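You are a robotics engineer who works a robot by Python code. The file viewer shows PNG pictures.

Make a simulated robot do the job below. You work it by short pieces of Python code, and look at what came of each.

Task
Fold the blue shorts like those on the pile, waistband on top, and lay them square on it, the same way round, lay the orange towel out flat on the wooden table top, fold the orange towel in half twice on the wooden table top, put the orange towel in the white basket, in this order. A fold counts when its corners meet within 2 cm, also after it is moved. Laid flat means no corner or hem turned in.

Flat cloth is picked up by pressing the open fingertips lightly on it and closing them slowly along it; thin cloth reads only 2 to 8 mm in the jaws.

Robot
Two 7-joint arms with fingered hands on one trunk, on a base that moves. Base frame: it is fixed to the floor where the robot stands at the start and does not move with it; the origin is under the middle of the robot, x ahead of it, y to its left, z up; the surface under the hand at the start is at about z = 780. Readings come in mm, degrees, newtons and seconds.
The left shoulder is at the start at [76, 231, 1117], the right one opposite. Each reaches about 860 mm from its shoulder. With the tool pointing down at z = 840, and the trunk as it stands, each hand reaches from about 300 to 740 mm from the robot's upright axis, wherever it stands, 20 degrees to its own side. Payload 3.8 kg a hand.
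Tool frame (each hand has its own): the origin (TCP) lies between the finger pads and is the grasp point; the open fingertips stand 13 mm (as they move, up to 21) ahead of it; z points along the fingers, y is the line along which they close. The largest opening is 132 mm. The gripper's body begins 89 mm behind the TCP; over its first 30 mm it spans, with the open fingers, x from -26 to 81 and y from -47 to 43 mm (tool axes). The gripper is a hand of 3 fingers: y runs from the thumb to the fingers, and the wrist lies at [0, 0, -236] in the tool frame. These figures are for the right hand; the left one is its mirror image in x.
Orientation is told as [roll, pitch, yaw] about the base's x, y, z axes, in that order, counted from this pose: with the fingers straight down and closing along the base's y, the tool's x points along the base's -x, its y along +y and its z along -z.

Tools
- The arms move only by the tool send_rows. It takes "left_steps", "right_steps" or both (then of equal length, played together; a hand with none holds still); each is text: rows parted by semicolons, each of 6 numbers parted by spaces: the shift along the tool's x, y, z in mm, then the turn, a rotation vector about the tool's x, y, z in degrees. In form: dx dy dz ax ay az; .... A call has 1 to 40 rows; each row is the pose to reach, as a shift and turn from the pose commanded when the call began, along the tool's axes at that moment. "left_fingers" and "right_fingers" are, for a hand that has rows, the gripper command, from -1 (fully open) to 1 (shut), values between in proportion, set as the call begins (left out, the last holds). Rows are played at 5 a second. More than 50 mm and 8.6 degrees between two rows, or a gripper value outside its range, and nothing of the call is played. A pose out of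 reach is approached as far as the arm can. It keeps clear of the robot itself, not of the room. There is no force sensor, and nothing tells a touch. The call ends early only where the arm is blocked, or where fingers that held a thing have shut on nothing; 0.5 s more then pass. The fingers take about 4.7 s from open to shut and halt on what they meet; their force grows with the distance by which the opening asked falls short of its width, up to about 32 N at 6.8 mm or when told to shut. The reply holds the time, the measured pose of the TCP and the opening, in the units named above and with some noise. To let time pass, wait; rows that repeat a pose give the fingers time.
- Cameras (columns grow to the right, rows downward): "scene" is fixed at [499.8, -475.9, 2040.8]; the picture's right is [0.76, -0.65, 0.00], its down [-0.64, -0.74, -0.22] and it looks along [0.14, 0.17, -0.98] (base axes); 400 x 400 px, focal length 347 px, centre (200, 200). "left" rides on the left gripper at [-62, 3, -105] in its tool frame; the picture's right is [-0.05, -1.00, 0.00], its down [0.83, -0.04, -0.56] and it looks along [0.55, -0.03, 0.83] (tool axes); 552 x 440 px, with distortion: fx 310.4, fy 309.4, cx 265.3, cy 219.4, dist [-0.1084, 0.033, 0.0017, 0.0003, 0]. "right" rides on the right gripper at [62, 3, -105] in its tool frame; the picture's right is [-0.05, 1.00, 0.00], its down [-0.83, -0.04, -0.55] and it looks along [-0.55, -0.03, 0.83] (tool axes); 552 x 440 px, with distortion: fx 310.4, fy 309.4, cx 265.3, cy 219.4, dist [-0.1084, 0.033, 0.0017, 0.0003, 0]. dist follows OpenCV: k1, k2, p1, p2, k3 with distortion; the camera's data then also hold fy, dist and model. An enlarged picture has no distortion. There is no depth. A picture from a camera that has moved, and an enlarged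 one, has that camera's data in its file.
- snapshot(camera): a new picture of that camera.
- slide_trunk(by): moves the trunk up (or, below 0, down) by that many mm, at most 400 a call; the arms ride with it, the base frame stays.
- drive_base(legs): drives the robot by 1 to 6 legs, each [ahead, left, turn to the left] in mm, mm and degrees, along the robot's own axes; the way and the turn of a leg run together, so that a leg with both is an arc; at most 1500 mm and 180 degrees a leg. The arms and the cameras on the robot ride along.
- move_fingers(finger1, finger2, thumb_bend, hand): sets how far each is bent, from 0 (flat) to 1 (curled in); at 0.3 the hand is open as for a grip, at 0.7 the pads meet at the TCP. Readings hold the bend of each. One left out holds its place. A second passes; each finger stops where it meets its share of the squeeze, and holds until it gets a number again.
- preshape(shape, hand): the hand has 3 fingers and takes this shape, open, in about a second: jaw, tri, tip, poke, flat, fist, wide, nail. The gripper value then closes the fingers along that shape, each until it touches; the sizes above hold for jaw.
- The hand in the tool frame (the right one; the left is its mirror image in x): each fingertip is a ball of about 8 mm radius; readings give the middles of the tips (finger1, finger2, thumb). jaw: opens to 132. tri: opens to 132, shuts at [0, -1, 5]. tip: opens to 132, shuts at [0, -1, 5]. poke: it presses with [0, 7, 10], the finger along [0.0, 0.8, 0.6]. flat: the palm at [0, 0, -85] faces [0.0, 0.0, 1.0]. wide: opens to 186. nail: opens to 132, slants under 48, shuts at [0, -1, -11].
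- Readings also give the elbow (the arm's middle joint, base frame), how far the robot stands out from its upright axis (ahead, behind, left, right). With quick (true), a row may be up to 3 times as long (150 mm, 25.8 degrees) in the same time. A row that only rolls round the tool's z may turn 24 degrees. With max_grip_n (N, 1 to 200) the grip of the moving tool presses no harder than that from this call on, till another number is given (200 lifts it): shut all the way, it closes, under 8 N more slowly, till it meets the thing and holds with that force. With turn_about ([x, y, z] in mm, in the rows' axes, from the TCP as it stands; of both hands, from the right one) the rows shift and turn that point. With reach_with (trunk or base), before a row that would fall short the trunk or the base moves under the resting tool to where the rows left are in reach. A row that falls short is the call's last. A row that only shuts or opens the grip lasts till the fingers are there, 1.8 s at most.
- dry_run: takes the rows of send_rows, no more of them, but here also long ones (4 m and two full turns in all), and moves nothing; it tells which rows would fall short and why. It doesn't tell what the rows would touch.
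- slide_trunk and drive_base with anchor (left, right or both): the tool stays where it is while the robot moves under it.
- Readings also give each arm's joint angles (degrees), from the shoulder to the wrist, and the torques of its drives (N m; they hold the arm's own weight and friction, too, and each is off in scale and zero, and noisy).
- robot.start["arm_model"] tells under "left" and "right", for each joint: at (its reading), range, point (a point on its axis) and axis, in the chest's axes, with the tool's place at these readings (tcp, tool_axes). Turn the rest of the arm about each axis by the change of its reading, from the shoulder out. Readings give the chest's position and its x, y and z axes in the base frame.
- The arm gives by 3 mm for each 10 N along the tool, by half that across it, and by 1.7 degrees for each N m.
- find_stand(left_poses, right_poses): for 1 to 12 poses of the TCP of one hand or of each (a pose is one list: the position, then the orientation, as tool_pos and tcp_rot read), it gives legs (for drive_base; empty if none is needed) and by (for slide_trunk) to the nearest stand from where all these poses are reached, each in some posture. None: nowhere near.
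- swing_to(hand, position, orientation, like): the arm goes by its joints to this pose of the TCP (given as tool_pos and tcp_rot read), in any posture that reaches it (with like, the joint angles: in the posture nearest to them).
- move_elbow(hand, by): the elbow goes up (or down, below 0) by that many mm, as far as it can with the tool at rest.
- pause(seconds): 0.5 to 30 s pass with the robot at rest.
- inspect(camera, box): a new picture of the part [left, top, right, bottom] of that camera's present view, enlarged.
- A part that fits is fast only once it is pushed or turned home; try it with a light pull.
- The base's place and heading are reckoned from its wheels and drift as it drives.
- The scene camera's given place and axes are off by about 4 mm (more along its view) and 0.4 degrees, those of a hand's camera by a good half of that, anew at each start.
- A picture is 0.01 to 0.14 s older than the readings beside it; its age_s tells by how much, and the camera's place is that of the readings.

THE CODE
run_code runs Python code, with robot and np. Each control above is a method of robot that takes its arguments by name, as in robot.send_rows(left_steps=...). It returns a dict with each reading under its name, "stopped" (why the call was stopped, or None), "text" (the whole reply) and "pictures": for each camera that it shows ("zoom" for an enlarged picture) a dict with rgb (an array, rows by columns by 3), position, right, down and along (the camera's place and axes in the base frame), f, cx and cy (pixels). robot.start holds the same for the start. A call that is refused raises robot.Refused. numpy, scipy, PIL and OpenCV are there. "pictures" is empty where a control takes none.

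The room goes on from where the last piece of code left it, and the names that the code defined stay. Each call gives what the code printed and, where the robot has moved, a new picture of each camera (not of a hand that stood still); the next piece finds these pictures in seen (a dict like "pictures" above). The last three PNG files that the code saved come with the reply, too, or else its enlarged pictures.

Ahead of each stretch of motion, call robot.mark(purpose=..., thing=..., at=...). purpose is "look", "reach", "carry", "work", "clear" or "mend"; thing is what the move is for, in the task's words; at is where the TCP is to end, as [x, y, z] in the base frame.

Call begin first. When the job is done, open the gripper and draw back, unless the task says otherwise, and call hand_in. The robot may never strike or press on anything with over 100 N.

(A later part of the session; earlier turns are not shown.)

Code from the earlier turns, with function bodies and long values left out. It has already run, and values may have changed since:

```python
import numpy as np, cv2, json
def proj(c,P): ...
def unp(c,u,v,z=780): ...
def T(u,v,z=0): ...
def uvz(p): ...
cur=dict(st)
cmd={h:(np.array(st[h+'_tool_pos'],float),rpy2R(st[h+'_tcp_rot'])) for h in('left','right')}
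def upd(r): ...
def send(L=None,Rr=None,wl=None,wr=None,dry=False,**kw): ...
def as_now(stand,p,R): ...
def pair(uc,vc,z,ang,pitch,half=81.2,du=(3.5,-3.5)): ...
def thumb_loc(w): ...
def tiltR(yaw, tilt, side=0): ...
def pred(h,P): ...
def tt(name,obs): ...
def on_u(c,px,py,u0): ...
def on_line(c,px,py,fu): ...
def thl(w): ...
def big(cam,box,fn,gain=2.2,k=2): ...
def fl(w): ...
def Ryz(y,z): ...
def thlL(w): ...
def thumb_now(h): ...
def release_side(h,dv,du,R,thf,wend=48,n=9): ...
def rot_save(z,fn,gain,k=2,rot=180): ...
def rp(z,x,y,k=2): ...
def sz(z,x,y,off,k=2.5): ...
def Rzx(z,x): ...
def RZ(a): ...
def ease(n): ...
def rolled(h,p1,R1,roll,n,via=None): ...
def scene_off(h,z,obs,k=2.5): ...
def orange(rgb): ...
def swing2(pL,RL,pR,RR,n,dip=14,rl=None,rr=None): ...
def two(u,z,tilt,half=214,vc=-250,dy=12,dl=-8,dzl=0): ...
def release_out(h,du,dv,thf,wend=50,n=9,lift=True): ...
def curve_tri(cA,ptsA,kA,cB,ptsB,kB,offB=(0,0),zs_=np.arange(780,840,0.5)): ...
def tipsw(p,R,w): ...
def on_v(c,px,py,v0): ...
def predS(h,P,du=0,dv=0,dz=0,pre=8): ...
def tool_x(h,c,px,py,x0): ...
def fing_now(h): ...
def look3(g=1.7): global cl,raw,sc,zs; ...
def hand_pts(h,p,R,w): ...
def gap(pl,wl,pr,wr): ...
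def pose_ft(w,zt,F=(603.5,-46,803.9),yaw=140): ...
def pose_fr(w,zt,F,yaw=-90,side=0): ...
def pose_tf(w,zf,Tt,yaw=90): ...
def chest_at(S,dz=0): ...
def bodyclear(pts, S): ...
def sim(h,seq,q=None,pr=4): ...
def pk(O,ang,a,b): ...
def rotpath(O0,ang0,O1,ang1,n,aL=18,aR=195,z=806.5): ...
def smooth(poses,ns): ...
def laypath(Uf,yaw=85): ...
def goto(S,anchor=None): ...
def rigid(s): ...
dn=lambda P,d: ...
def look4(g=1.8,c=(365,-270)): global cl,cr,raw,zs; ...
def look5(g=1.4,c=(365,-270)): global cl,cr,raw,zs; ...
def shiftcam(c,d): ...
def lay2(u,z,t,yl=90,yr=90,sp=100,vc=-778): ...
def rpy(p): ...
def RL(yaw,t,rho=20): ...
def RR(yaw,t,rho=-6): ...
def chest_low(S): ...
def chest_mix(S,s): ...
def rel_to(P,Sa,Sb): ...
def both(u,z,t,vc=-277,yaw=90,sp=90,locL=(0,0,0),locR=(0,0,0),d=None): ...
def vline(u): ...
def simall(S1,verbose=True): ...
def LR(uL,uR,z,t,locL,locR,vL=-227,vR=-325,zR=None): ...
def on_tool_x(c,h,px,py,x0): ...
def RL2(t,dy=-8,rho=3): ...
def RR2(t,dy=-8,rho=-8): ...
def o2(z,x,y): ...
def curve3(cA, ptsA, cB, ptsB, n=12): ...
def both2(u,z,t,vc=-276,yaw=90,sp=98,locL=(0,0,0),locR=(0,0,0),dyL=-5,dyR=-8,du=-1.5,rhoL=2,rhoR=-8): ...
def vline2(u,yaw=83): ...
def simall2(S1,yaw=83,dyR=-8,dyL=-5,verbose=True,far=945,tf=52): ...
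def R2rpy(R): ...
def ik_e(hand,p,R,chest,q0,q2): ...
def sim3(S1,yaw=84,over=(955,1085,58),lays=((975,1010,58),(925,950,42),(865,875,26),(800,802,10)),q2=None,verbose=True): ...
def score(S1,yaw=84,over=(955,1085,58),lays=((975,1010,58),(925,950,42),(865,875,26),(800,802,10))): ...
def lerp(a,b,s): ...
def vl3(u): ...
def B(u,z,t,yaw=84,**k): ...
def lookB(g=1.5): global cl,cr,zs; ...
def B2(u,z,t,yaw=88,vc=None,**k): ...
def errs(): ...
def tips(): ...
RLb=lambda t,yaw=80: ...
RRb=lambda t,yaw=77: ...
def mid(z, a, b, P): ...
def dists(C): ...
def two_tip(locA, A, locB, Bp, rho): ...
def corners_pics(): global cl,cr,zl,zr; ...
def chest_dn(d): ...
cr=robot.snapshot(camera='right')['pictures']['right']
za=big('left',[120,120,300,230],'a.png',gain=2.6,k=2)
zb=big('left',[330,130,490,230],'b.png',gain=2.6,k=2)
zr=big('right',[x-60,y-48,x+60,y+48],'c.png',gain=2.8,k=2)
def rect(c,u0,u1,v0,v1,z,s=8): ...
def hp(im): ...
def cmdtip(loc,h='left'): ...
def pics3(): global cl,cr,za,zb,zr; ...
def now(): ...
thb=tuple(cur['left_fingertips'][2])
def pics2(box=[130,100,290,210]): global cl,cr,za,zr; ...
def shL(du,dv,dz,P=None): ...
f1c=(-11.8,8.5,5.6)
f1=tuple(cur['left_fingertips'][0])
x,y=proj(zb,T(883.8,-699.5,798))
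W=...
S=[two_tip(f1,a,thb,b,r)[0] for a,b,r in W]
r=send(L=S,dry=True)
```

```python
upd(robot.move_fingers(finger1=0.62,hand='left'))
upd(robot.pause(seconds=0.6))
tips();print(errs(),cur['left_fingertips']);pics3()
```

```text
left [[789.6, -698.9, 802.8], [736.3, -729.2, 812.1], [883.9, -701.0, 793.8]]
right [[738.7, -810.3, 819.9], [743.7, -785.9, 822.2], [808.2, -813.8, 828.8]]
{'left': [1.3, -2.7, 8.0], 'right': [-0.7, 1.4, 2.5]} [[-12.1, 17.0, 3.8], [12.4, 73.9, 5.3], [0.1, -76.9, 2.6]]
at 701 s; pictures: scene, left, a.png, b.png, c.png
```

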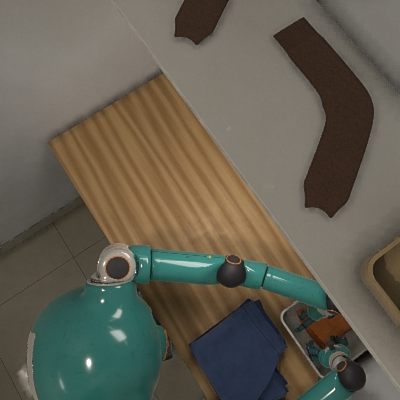

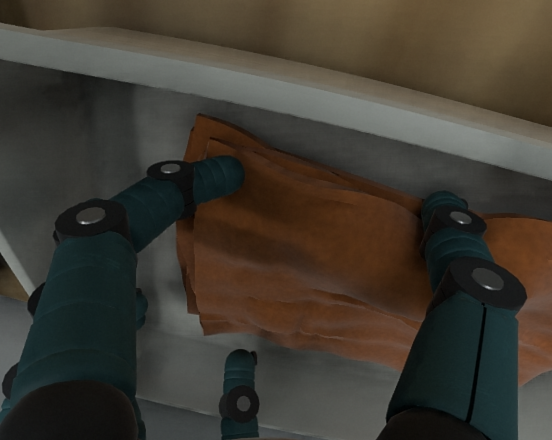

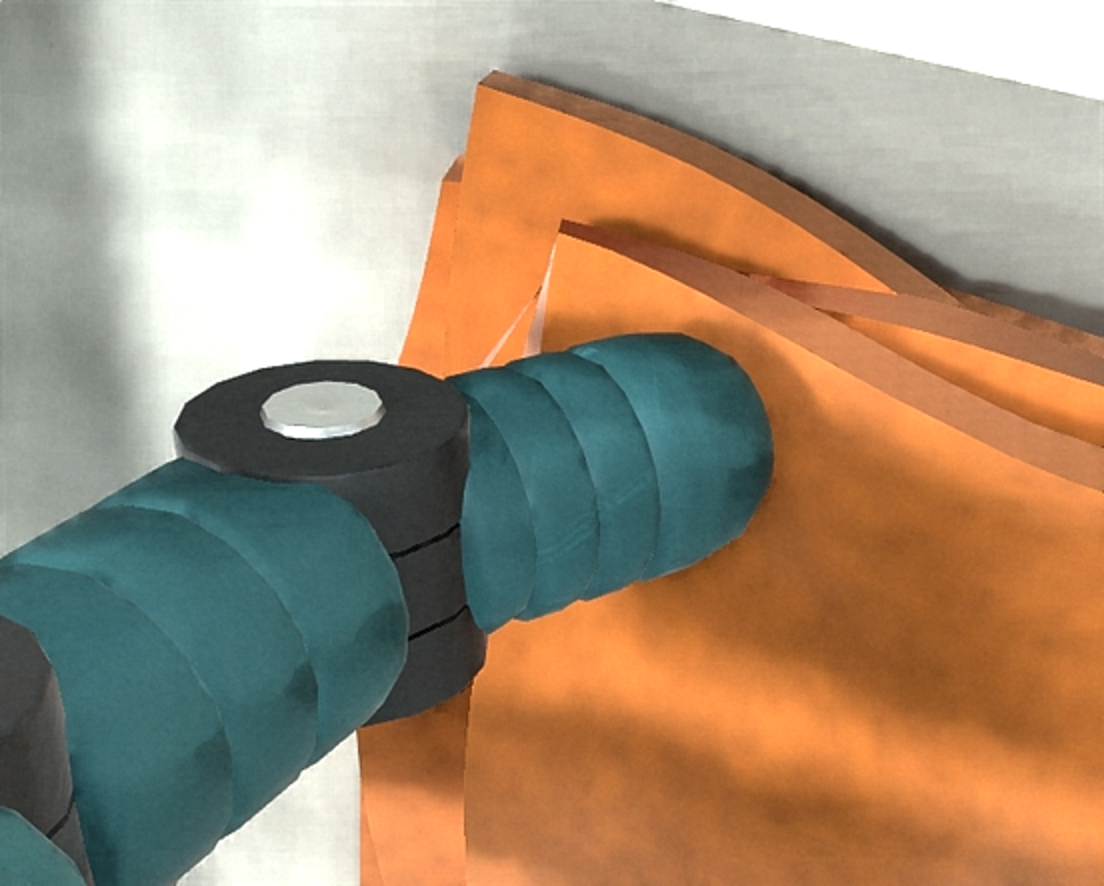

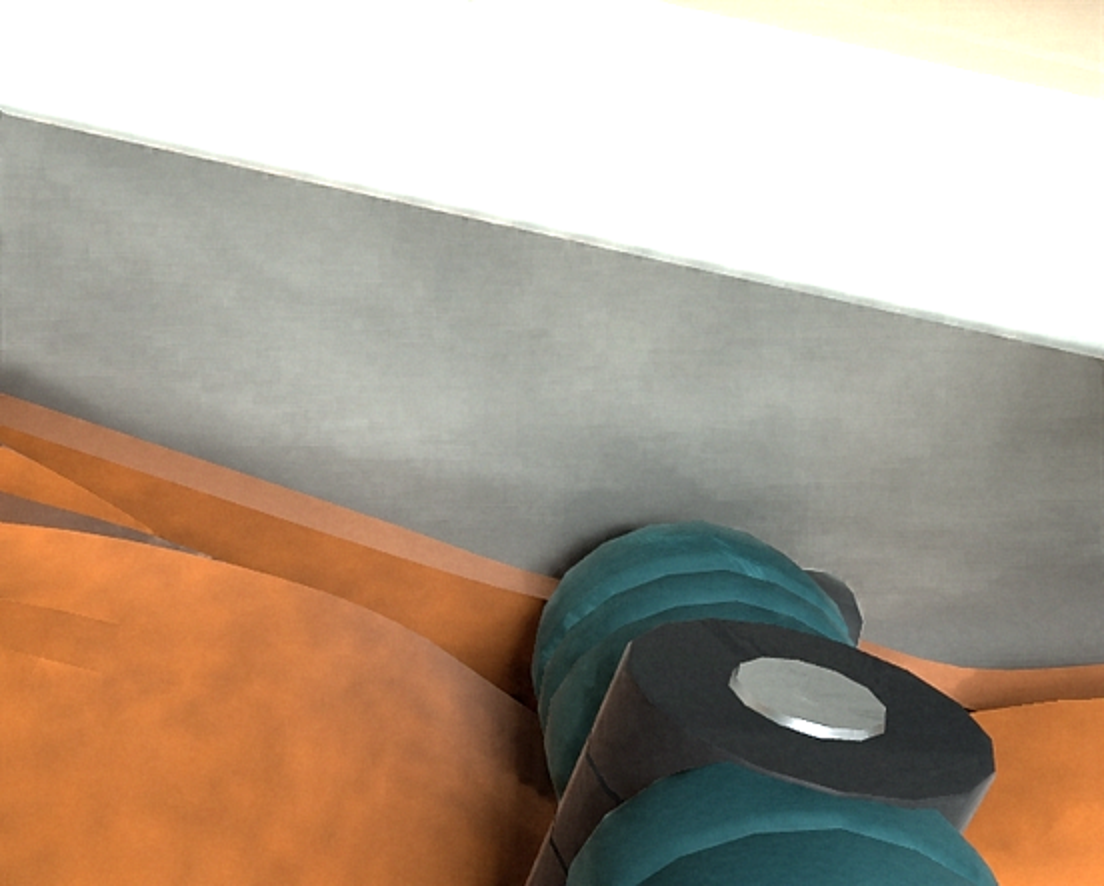

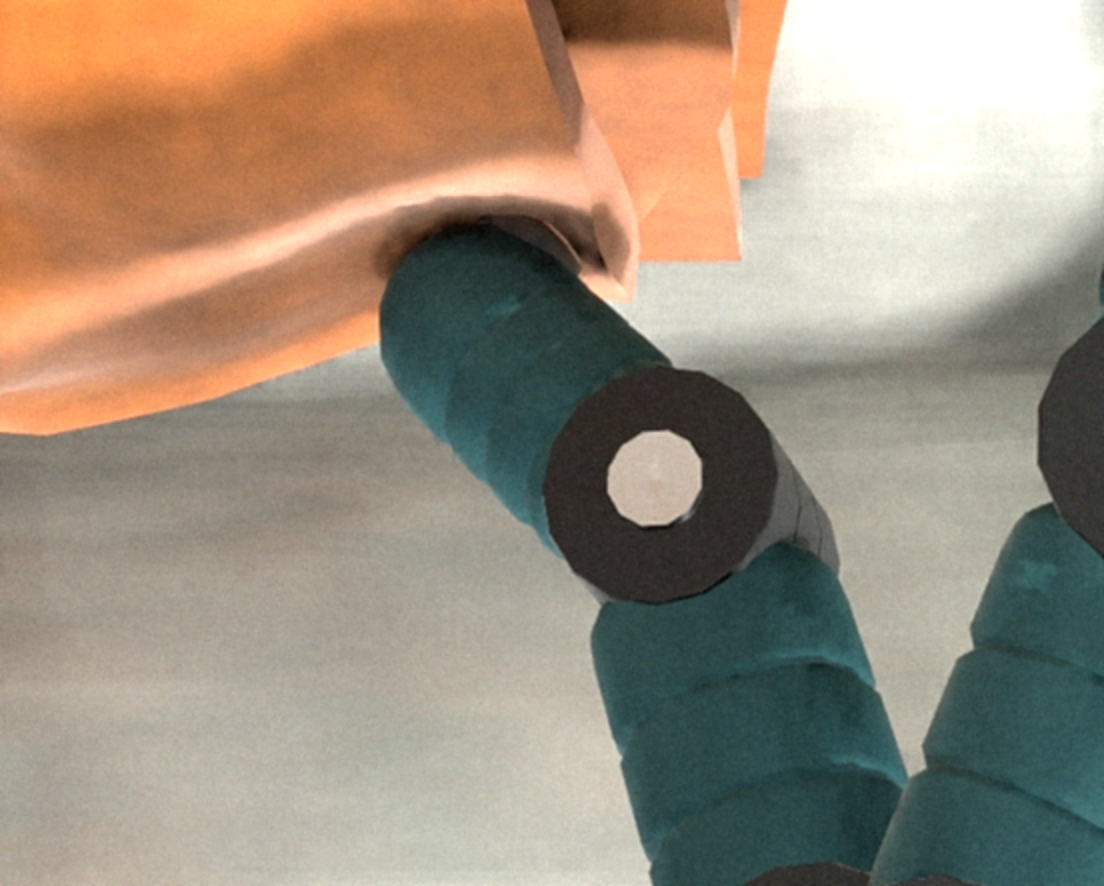

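```python
f1=(-12.1,17.0,5.0)
a=cmdtip(f1);b=cmdtip(thb);print(a,b)
P=two_tip(f1,a+np.array([0,0.4,-3.0]),thb,b+np.array([0,0,0.0]),8)[0]
send(L=[P])
upd(robot.move_fingers(finger1=0.56,hand='left'))
upd(robot.pause(seconds=0.6))
tips();print(errs(),cur['left_fingertips']);pics3()
```

```text
[ 788.05234286 -696.56637695  794.13665785] [ 880.22469163 -697.98154011  782.09691386]
left [[783.2, -698.6, 800.1], [736.4, -727.9, 807.9], [883.7, -699.4, 793.2]]
right [[738.7, -810.2, 819.9], [743.6, -785.8, 822.2], [808.2, -813.7, 828.8]]
{'left': [1.6, -1.5, 8.1], 'right': [-0.7, 1.5, 2.5]} [[-11.9, 23.7, 4.5], [12.4, 73.9, 5.3], [0.1, -76.3, 2.9]]
at 703 s; pictures: scene, left, a.png, b.png, c.png
```

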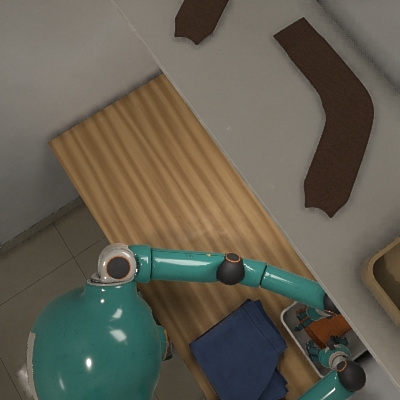

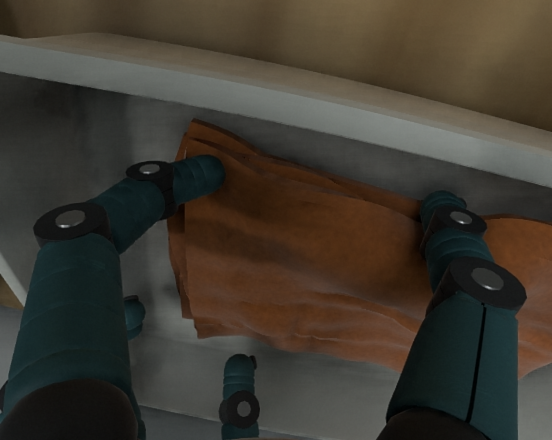

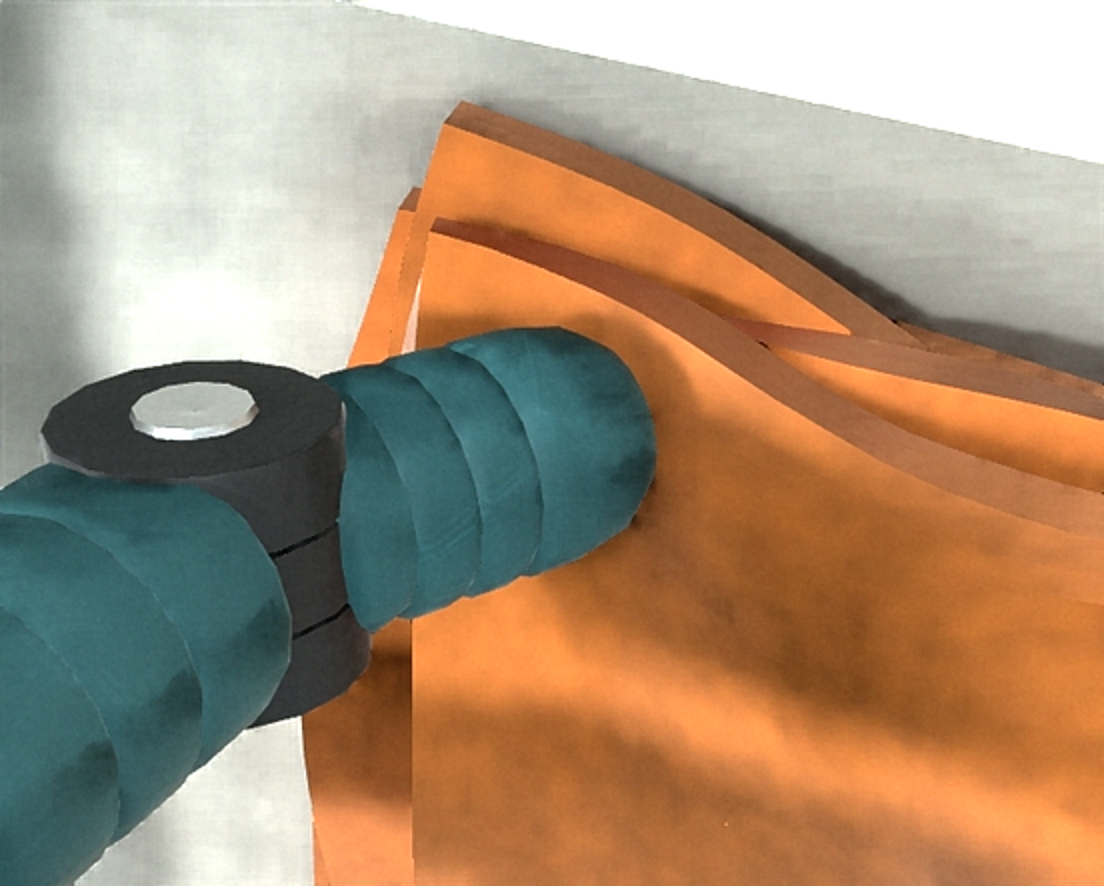

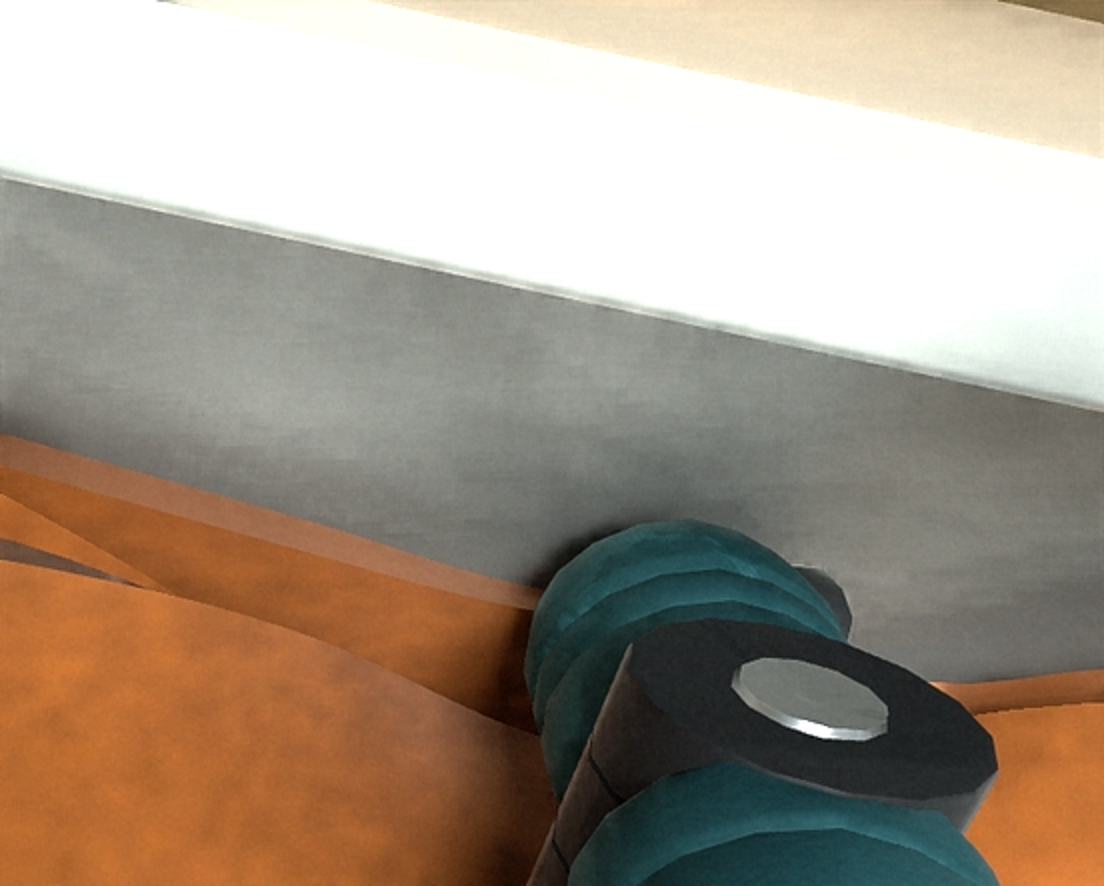

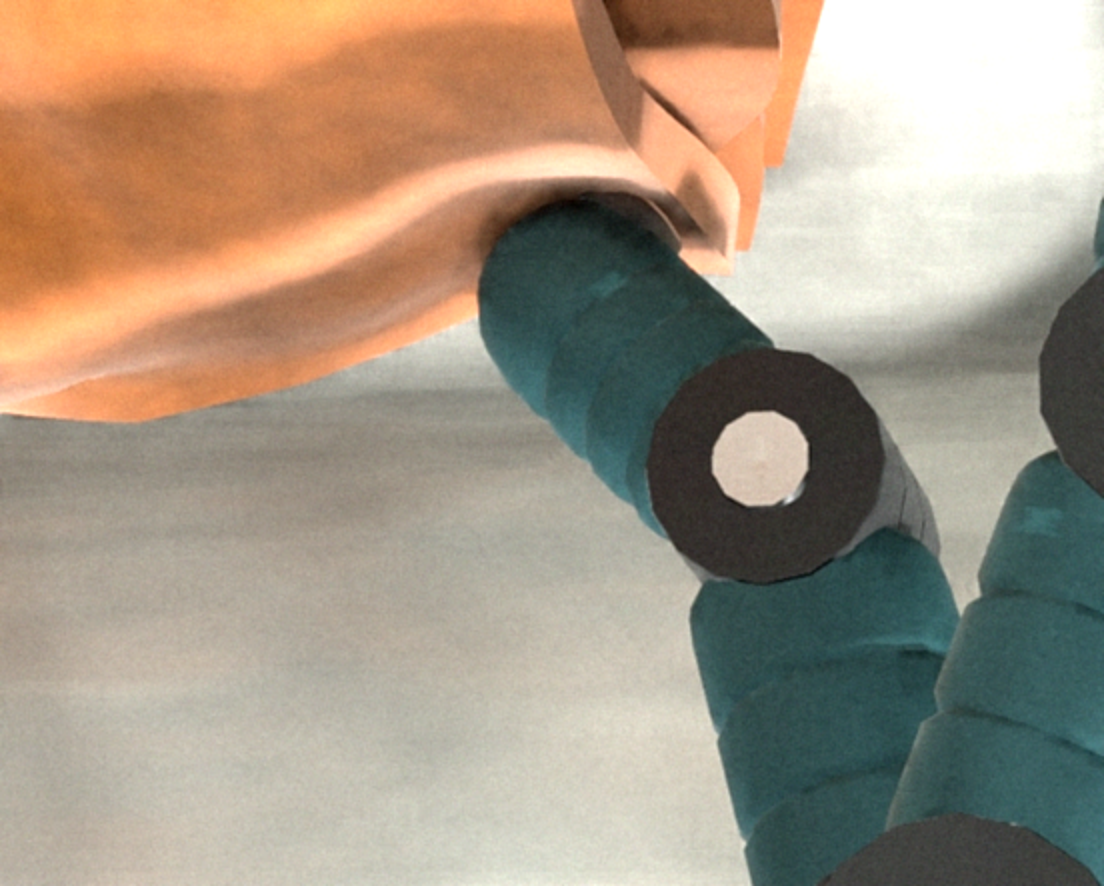

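```python
upd(robot.move_fingers(finger1=0.53,hand='left'))
tips();print(errs(),cur['left_fingertips']);pics3()
```

```text
left [[772.7, -699.9, 800.1], [735.7, -728.0, 806.8], [883.6, -699.0, 792.5]]
right [[738.5, -810.2, 820.1], [743.5, -785.7, 822.4], [808.0, -813.6, 829.0]]
{'left': [0.9, -1.7, 7.4], 'right': [-0.8, 1.6, 2.7]} [[-11.8, 33.6, 4.6], [12.4, 73.9, 5.3], [-0.6, -77.0, 3.1]]
at 704 s; pictures: scene, left, a.png, b.png, c.png
```

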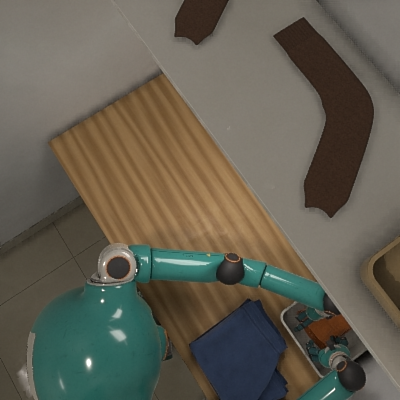

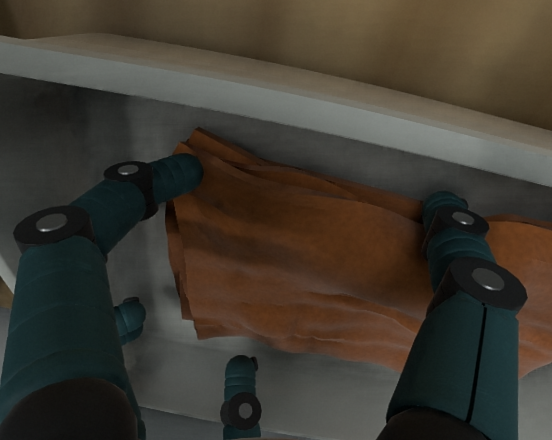

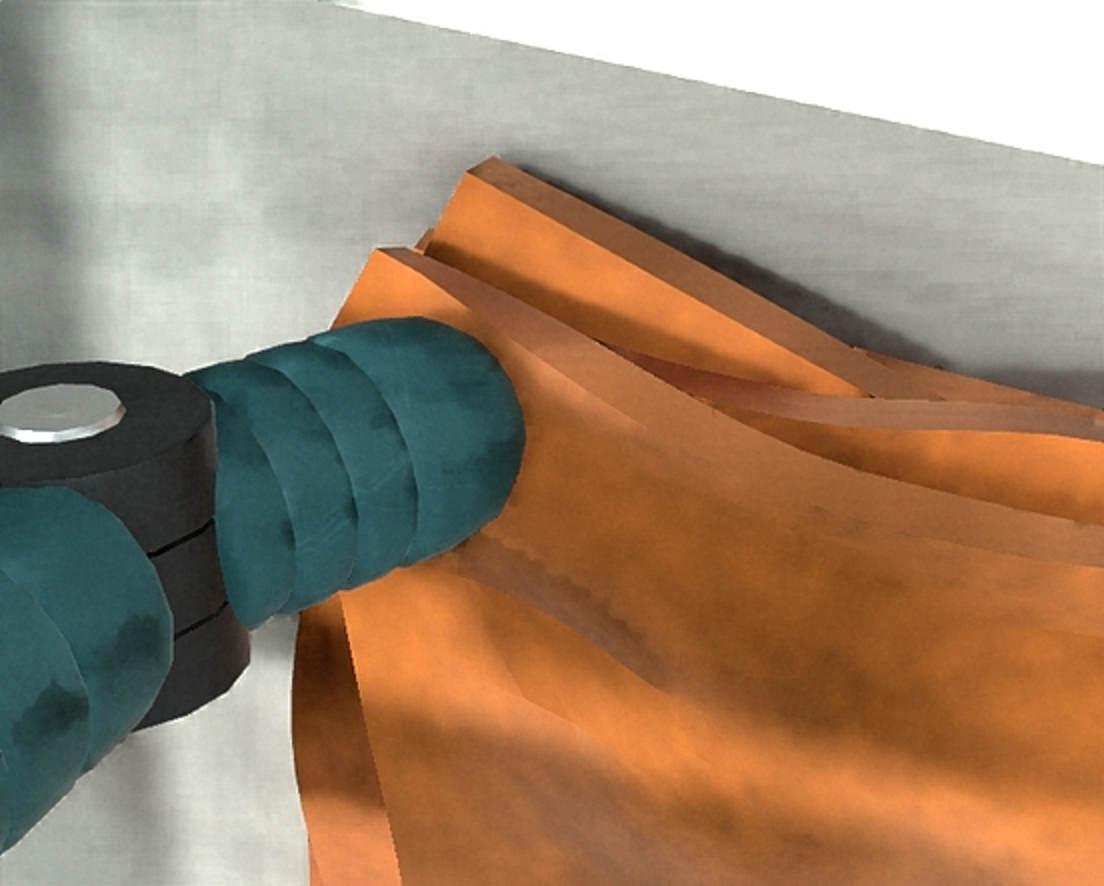

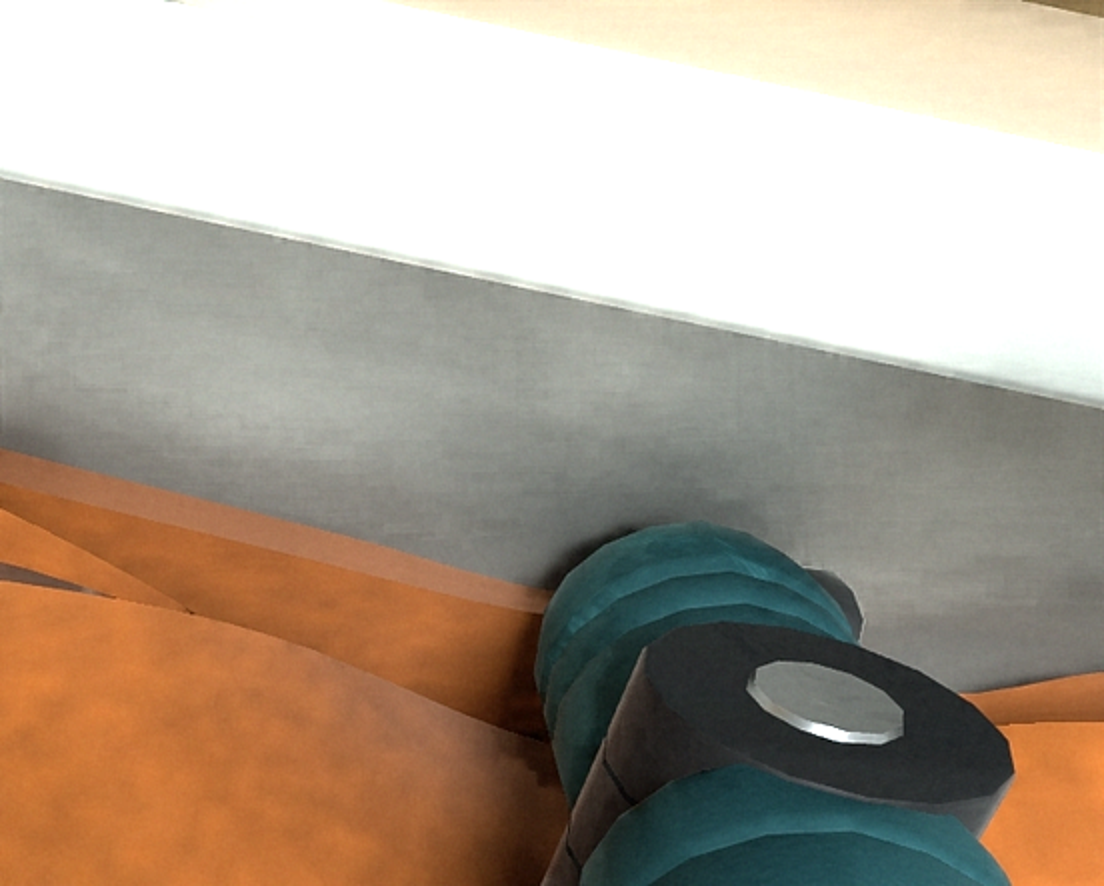

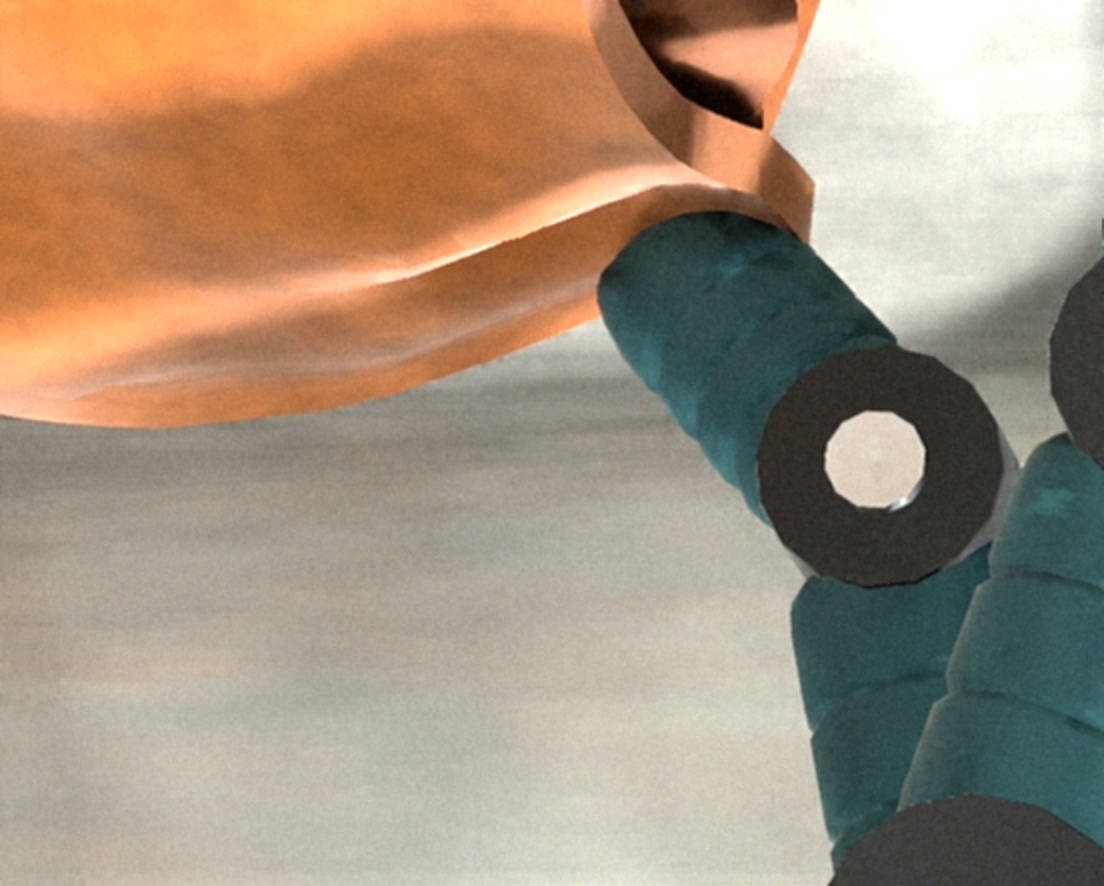

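```python
f1=(-11.8,35.0,5.5)
print(cmdtip(f1),cmdtip(thb))
W=[((771,-698.6,797),(881.5,-698.3,787),8),((771.5,-699.3,803),(882.5,-698.8,793),8),((771.5,-699.3,809),(882.5,-698,798),8),((771.5,-699,815),(882.5,-693,803),7),((772,-699,822),(882.5,-689,812),6),((774,-701,829),(884,-689,824),5),((778,-706,834),(888,-692,834),4)]
S=[two_tip(f1,a,thb,b,r)[0] for a,b,r in W]
r=send(L=S,dry=True);print(min(gap(P,132,cmd['right'],52) for P in S))
if r['text'].startswith('every'):
    robot.mark(purpose='clear',thing='orange towel',at=S[-1][0].tolist())
    send(L=S);tips();print(errs(),cur['left_fingertips']);pics2([130,90,290,200])
```

```text
[ 770.27296778 -698.44959583  792.87468352] [ 880.55679946 -697.98808036  782.06434248]
every row is in reach
left fingertips at the last pose, as now bent (base frame): [[694.0, -789.0, 835.0], [657.0, -817.0, 837.0], [805.0, -787.0, 836.0]]
23.9
left [[777.2, -705.5, 835.1], [745.1, -738.4, 836.9], [887.3, -691.6, 834.6]]
right [[739.1, -810.5, 819.6], [744.1, -786.1, 821.9], [808.6, -813.9, 828.5]]
{'left': [-0.6, -0.0, 0.3], 'right': [-0.3, 1.3, 2.2]} [[-12.3, 35.1, 4.7], [12.4, 73.9, 5.3], [-0.6, -75.2, 4.1]]
at 706 s; pictures: scene, left, a.png, c.png
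```

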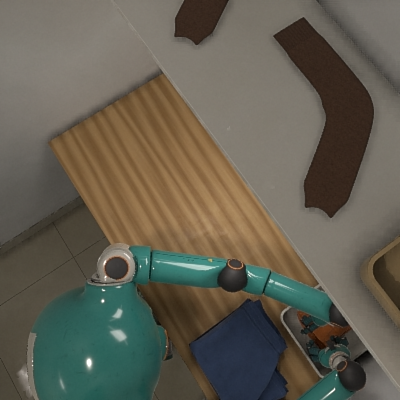

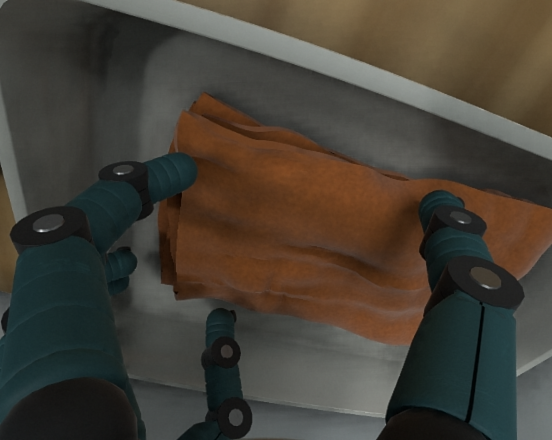

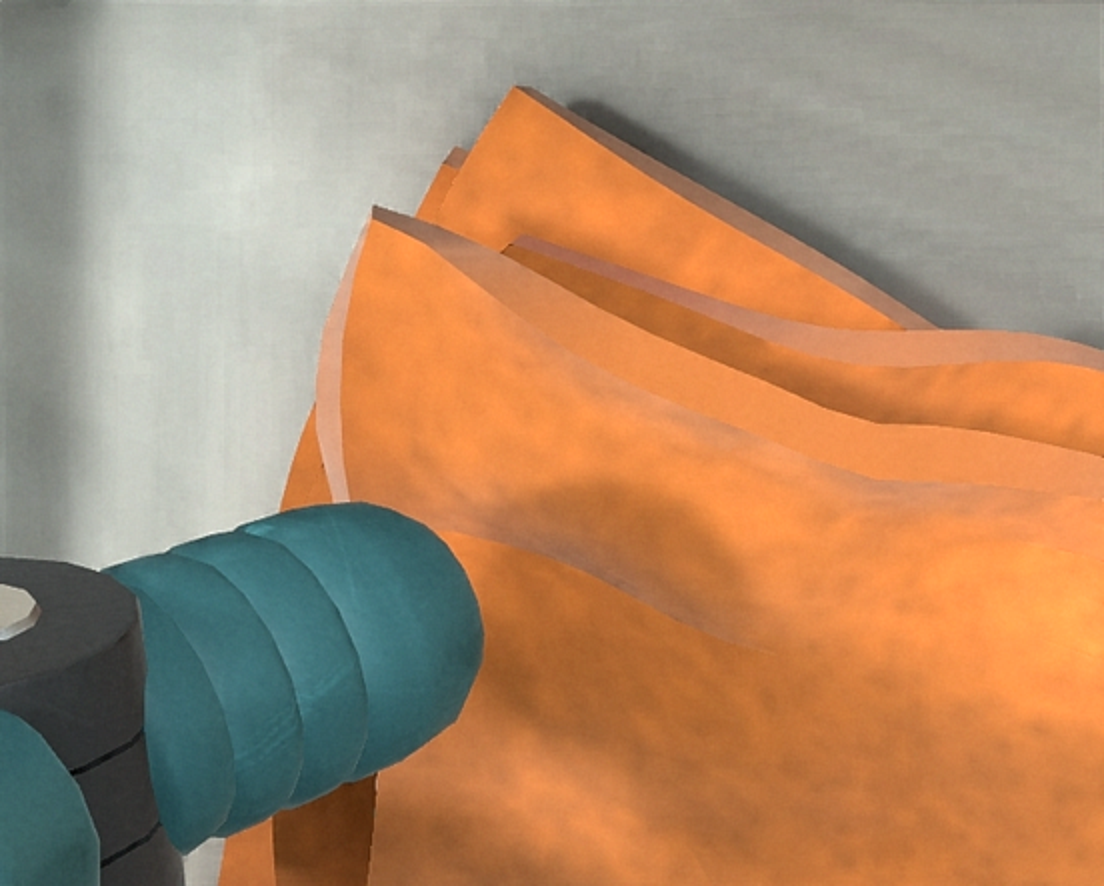

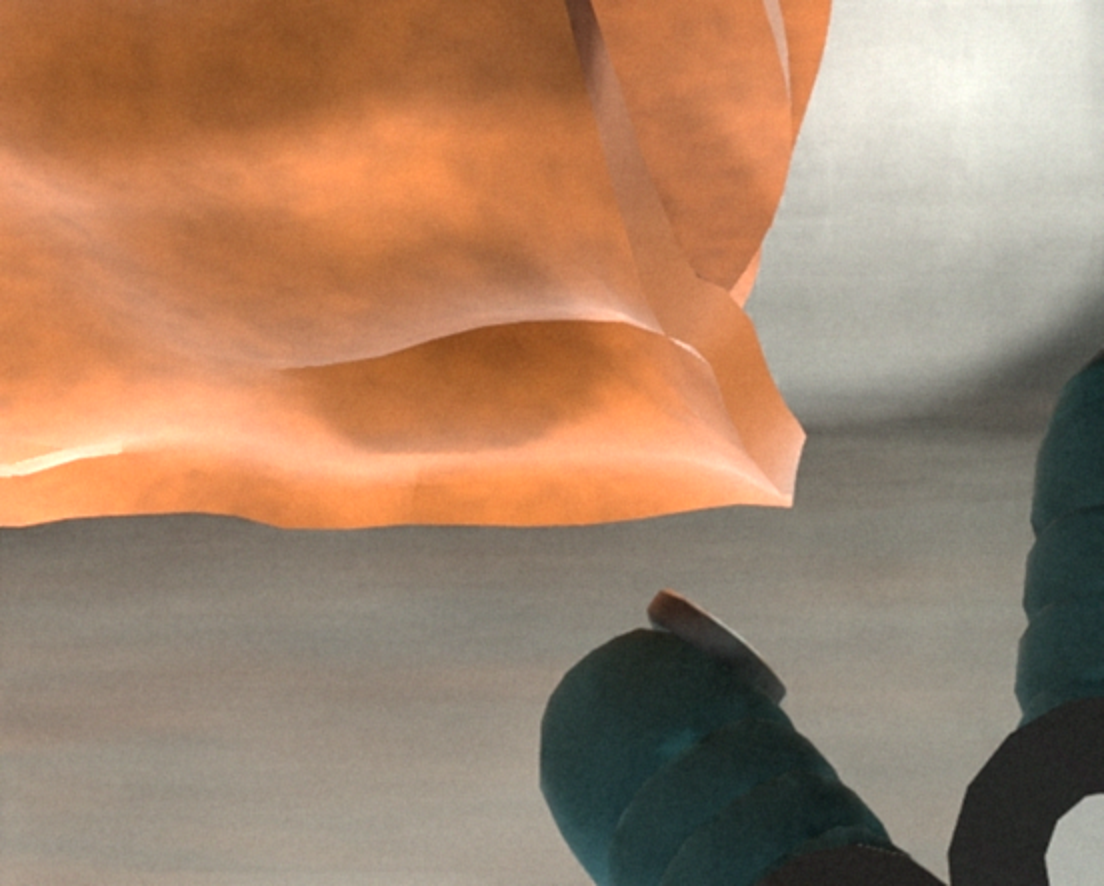

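```python
C4=tt('L4',[o2(za,373,213),o2(zr,798,470)])
C1=uvz(unp(za,450/2,156/2,784.5));C2=uvz(unp(za,520/2,87/2,788.5));C3=uvz(unp(za,515/2,240/2,796))
print(C1.round(1),C2.round(1),C3.round(1));dists([C1,C2,C3,C4])
tt('ridge',[o2(za,348,500),o2(zr,665,335)])
x,y=proj(cr,T(775,-712,800));zr2=big('right',[x-40,y-40,x+40,y+30],'c.png',gain=2.0,k=2)
za2=big('left',[165,85,245,150],'a.png',gain=2.2,k=2);now()
```

```text
L4 [ 768.  -694.5  805.4] [2.5 2.5]
[ 771.5 -697.3  784.5] [ 776.2 -689.7  788.5] [ 778.5 -697.6  796. ]
L1-L2 plan 8.9 3d 9.7
L1-L3 plan 7.0 3d 13.5
L1-L4 plan 4.5 3d 21.3
L2-L3 plan 8.2 3d 11.1
L2-L4 plan 9.5 3d 19.4
L3-L4 plan 10.9 3d 14.4
ridge [ 771.7 -714.6  807.3] [0.2 0.2]
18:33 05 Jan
at 706 s; pictures: c.png, a.png
```

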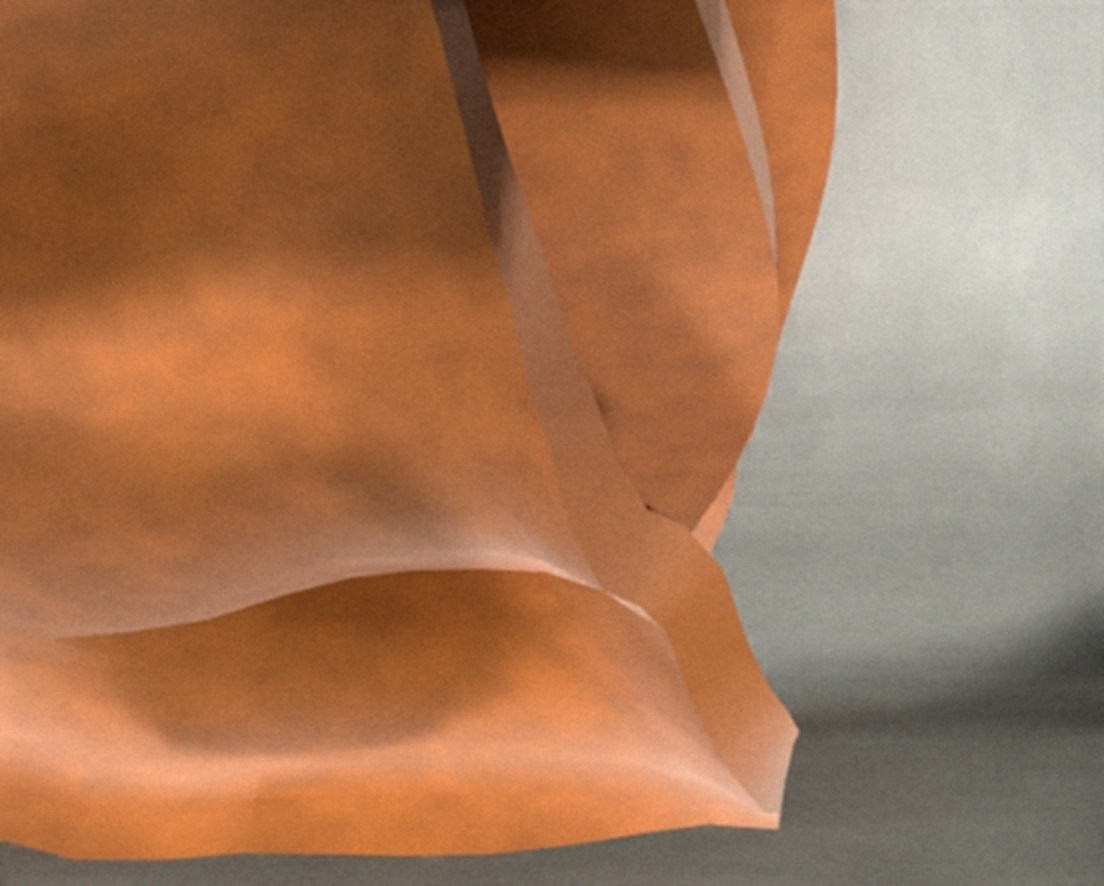

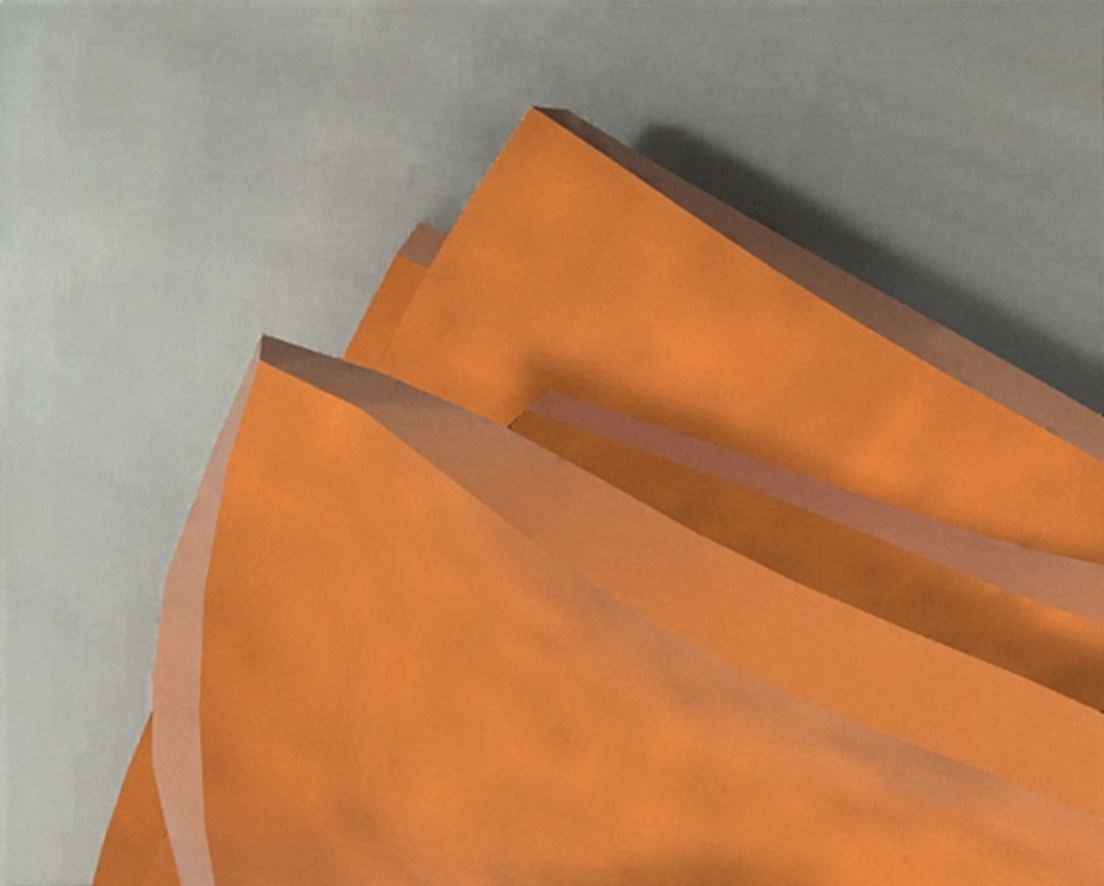

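```python
f1=tuple(cur['left_fingertips'][0])
W=[((775,-701,826),(886,-689,829),4),((774,-699.5,817),(885,-688,822),4),((774,-699.3,810),(885,-688,818),4),((774,-699,805.5),(885,-688,816),4),((774.3,-697,805),(885.3,-687,816),4),((774.7,-694.5,804.5),(885.7,-686,816),4),((775,-693,804.5),(886,-686,816),4)]
S=[two_tip(f1,a,thb,b,r)[0] for a,b,r in W]
r=send(L=S,dry=True);print(min(gap(P,132,cmd['right'],52) for P in S))
if r['text'].startswith('every'):
    robot.mark(purpose='work',thing='orange towel',at=S[-1][0].tolist())
    send(L=S);tips();print(errs(),cur['left_fingertips']);pics2([130,110,290,220])
```

```text
every row is in reach
left fingertips at the last pose, as now bent (base frame): [[691.0, -776.0, 804.0], [654.0, -803.0, 802.0], [801.0, -781.0, 817.0]]
15.1
left [[774.3, -693.7, 804.6], [740.7, -724.3, 802.3], [884.5, -685.5, 817.1]]
right [[739.1, -810.5, 819.5], [744.1, -786.1, 821.8], [808.6, -813.9, 828.4]]
{'left': [-0.5, -0.1, 0.6], 'right': [-0.3, 1.3, 2.1]} [[-11.9, 35.4, 5.0], [12.4, 73.9, 5.3], [-0.6, -75.2, 4.1]]
at 708 s; pictures: scene, left, a.png, c.png
```

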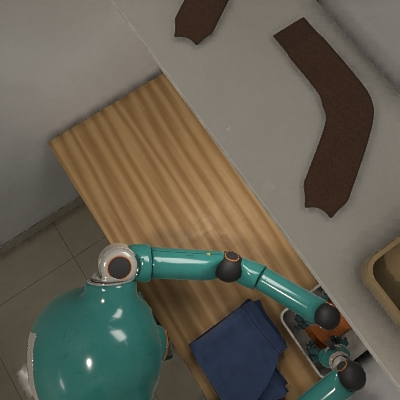

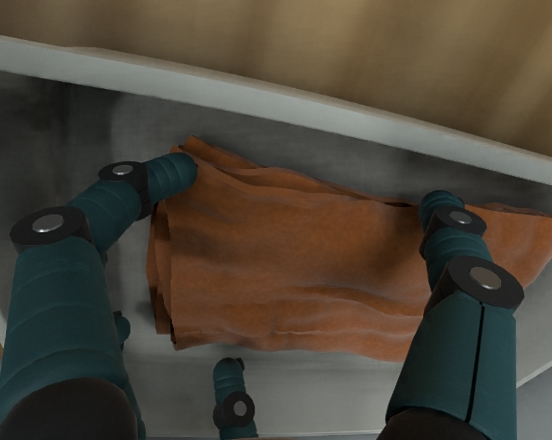

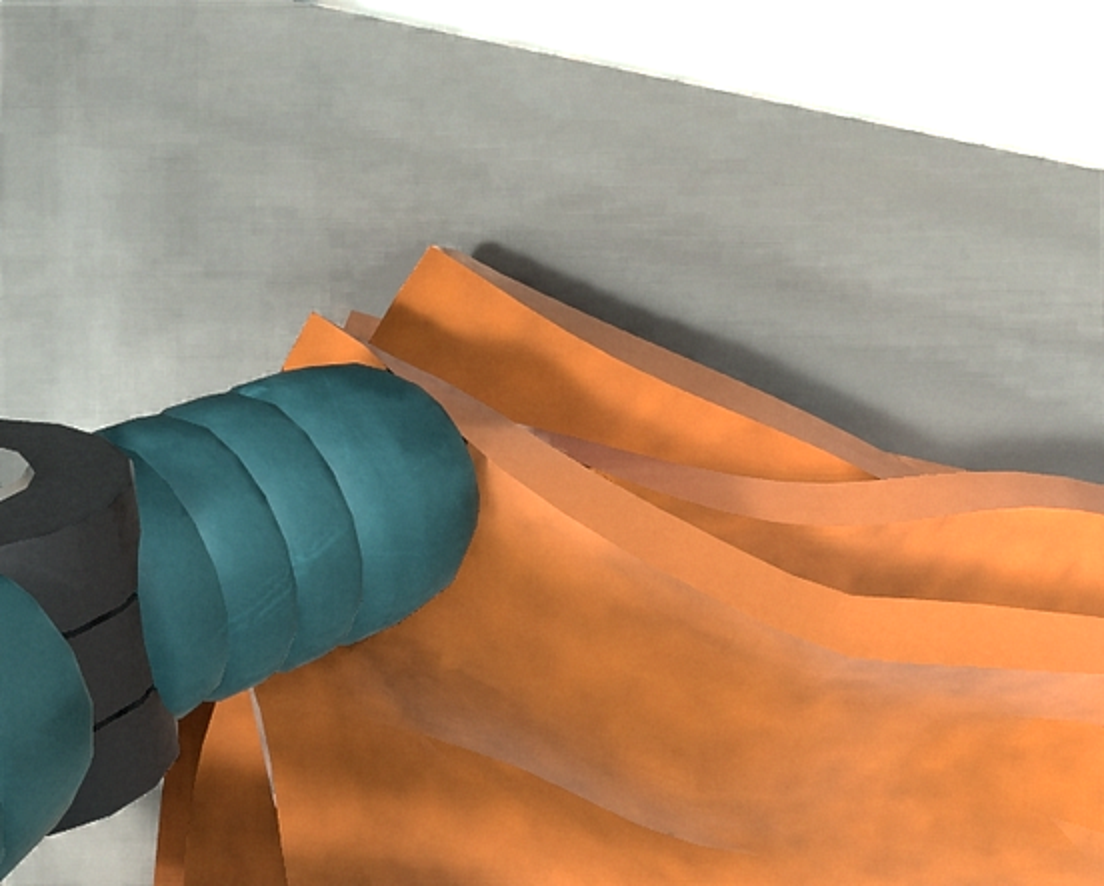

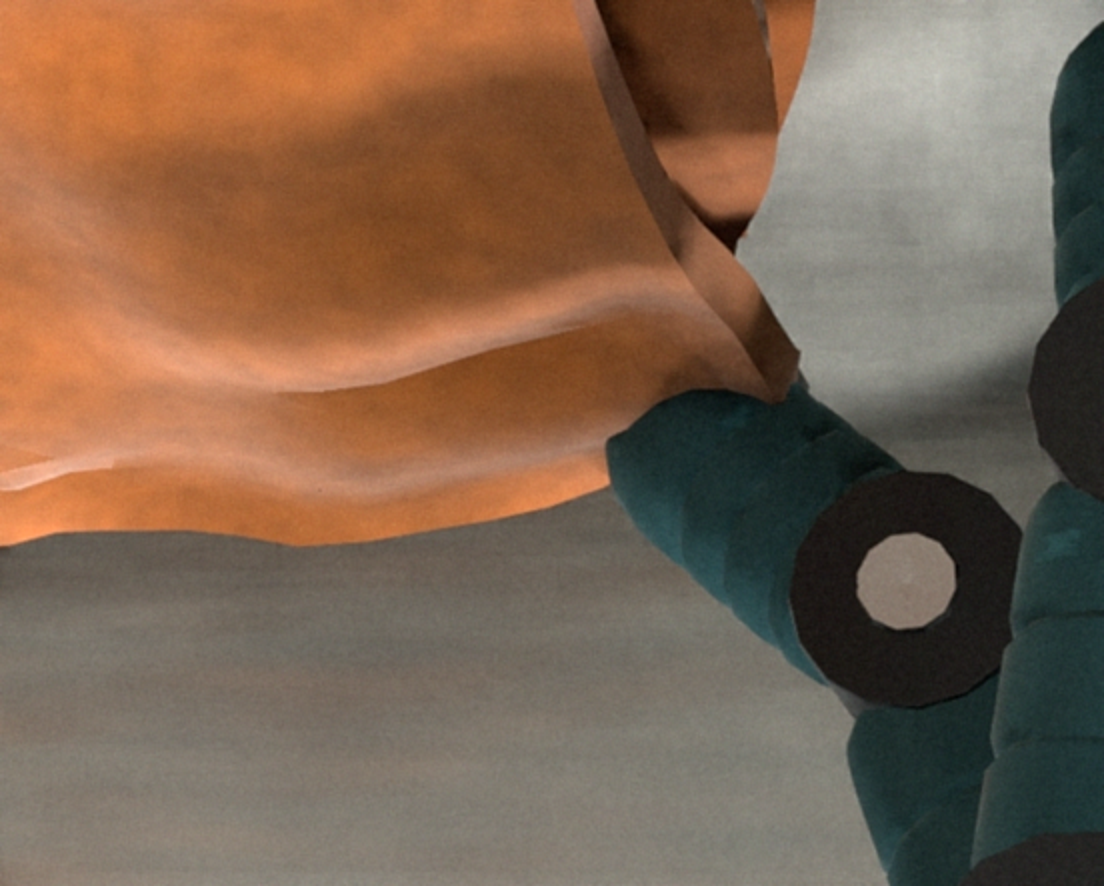

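```python
W=[((775,-692.7,807),(886,-686,818),4),((775,-692.7,811),(886,-686,821),4),((775,-693,817),(886,-687,825),4),((776,-697,826),(887,-689,831),4),((778,-706,834),(888,-692,836),4)]
S=[two_tip(f1,a,thb,b,r)[0] for a,b,r in W]
robot.mark(purpose='clear',thing='orange towel',at=S[-1][0].tolist())
send(L=S);tips();pics2([130,90,290,200])
```

```text
left [[776.7, -706.6, 833.7], [745.0, -739.2, 834.7], [886.8, -691.4, 836.3]]
right [[739.1, -810.4, 819.5], [744.1, -786.0, 821.8], [808.6, -813.8, 828.4]]
at 709 s; pictures: scene, left, a.png, c.png
```

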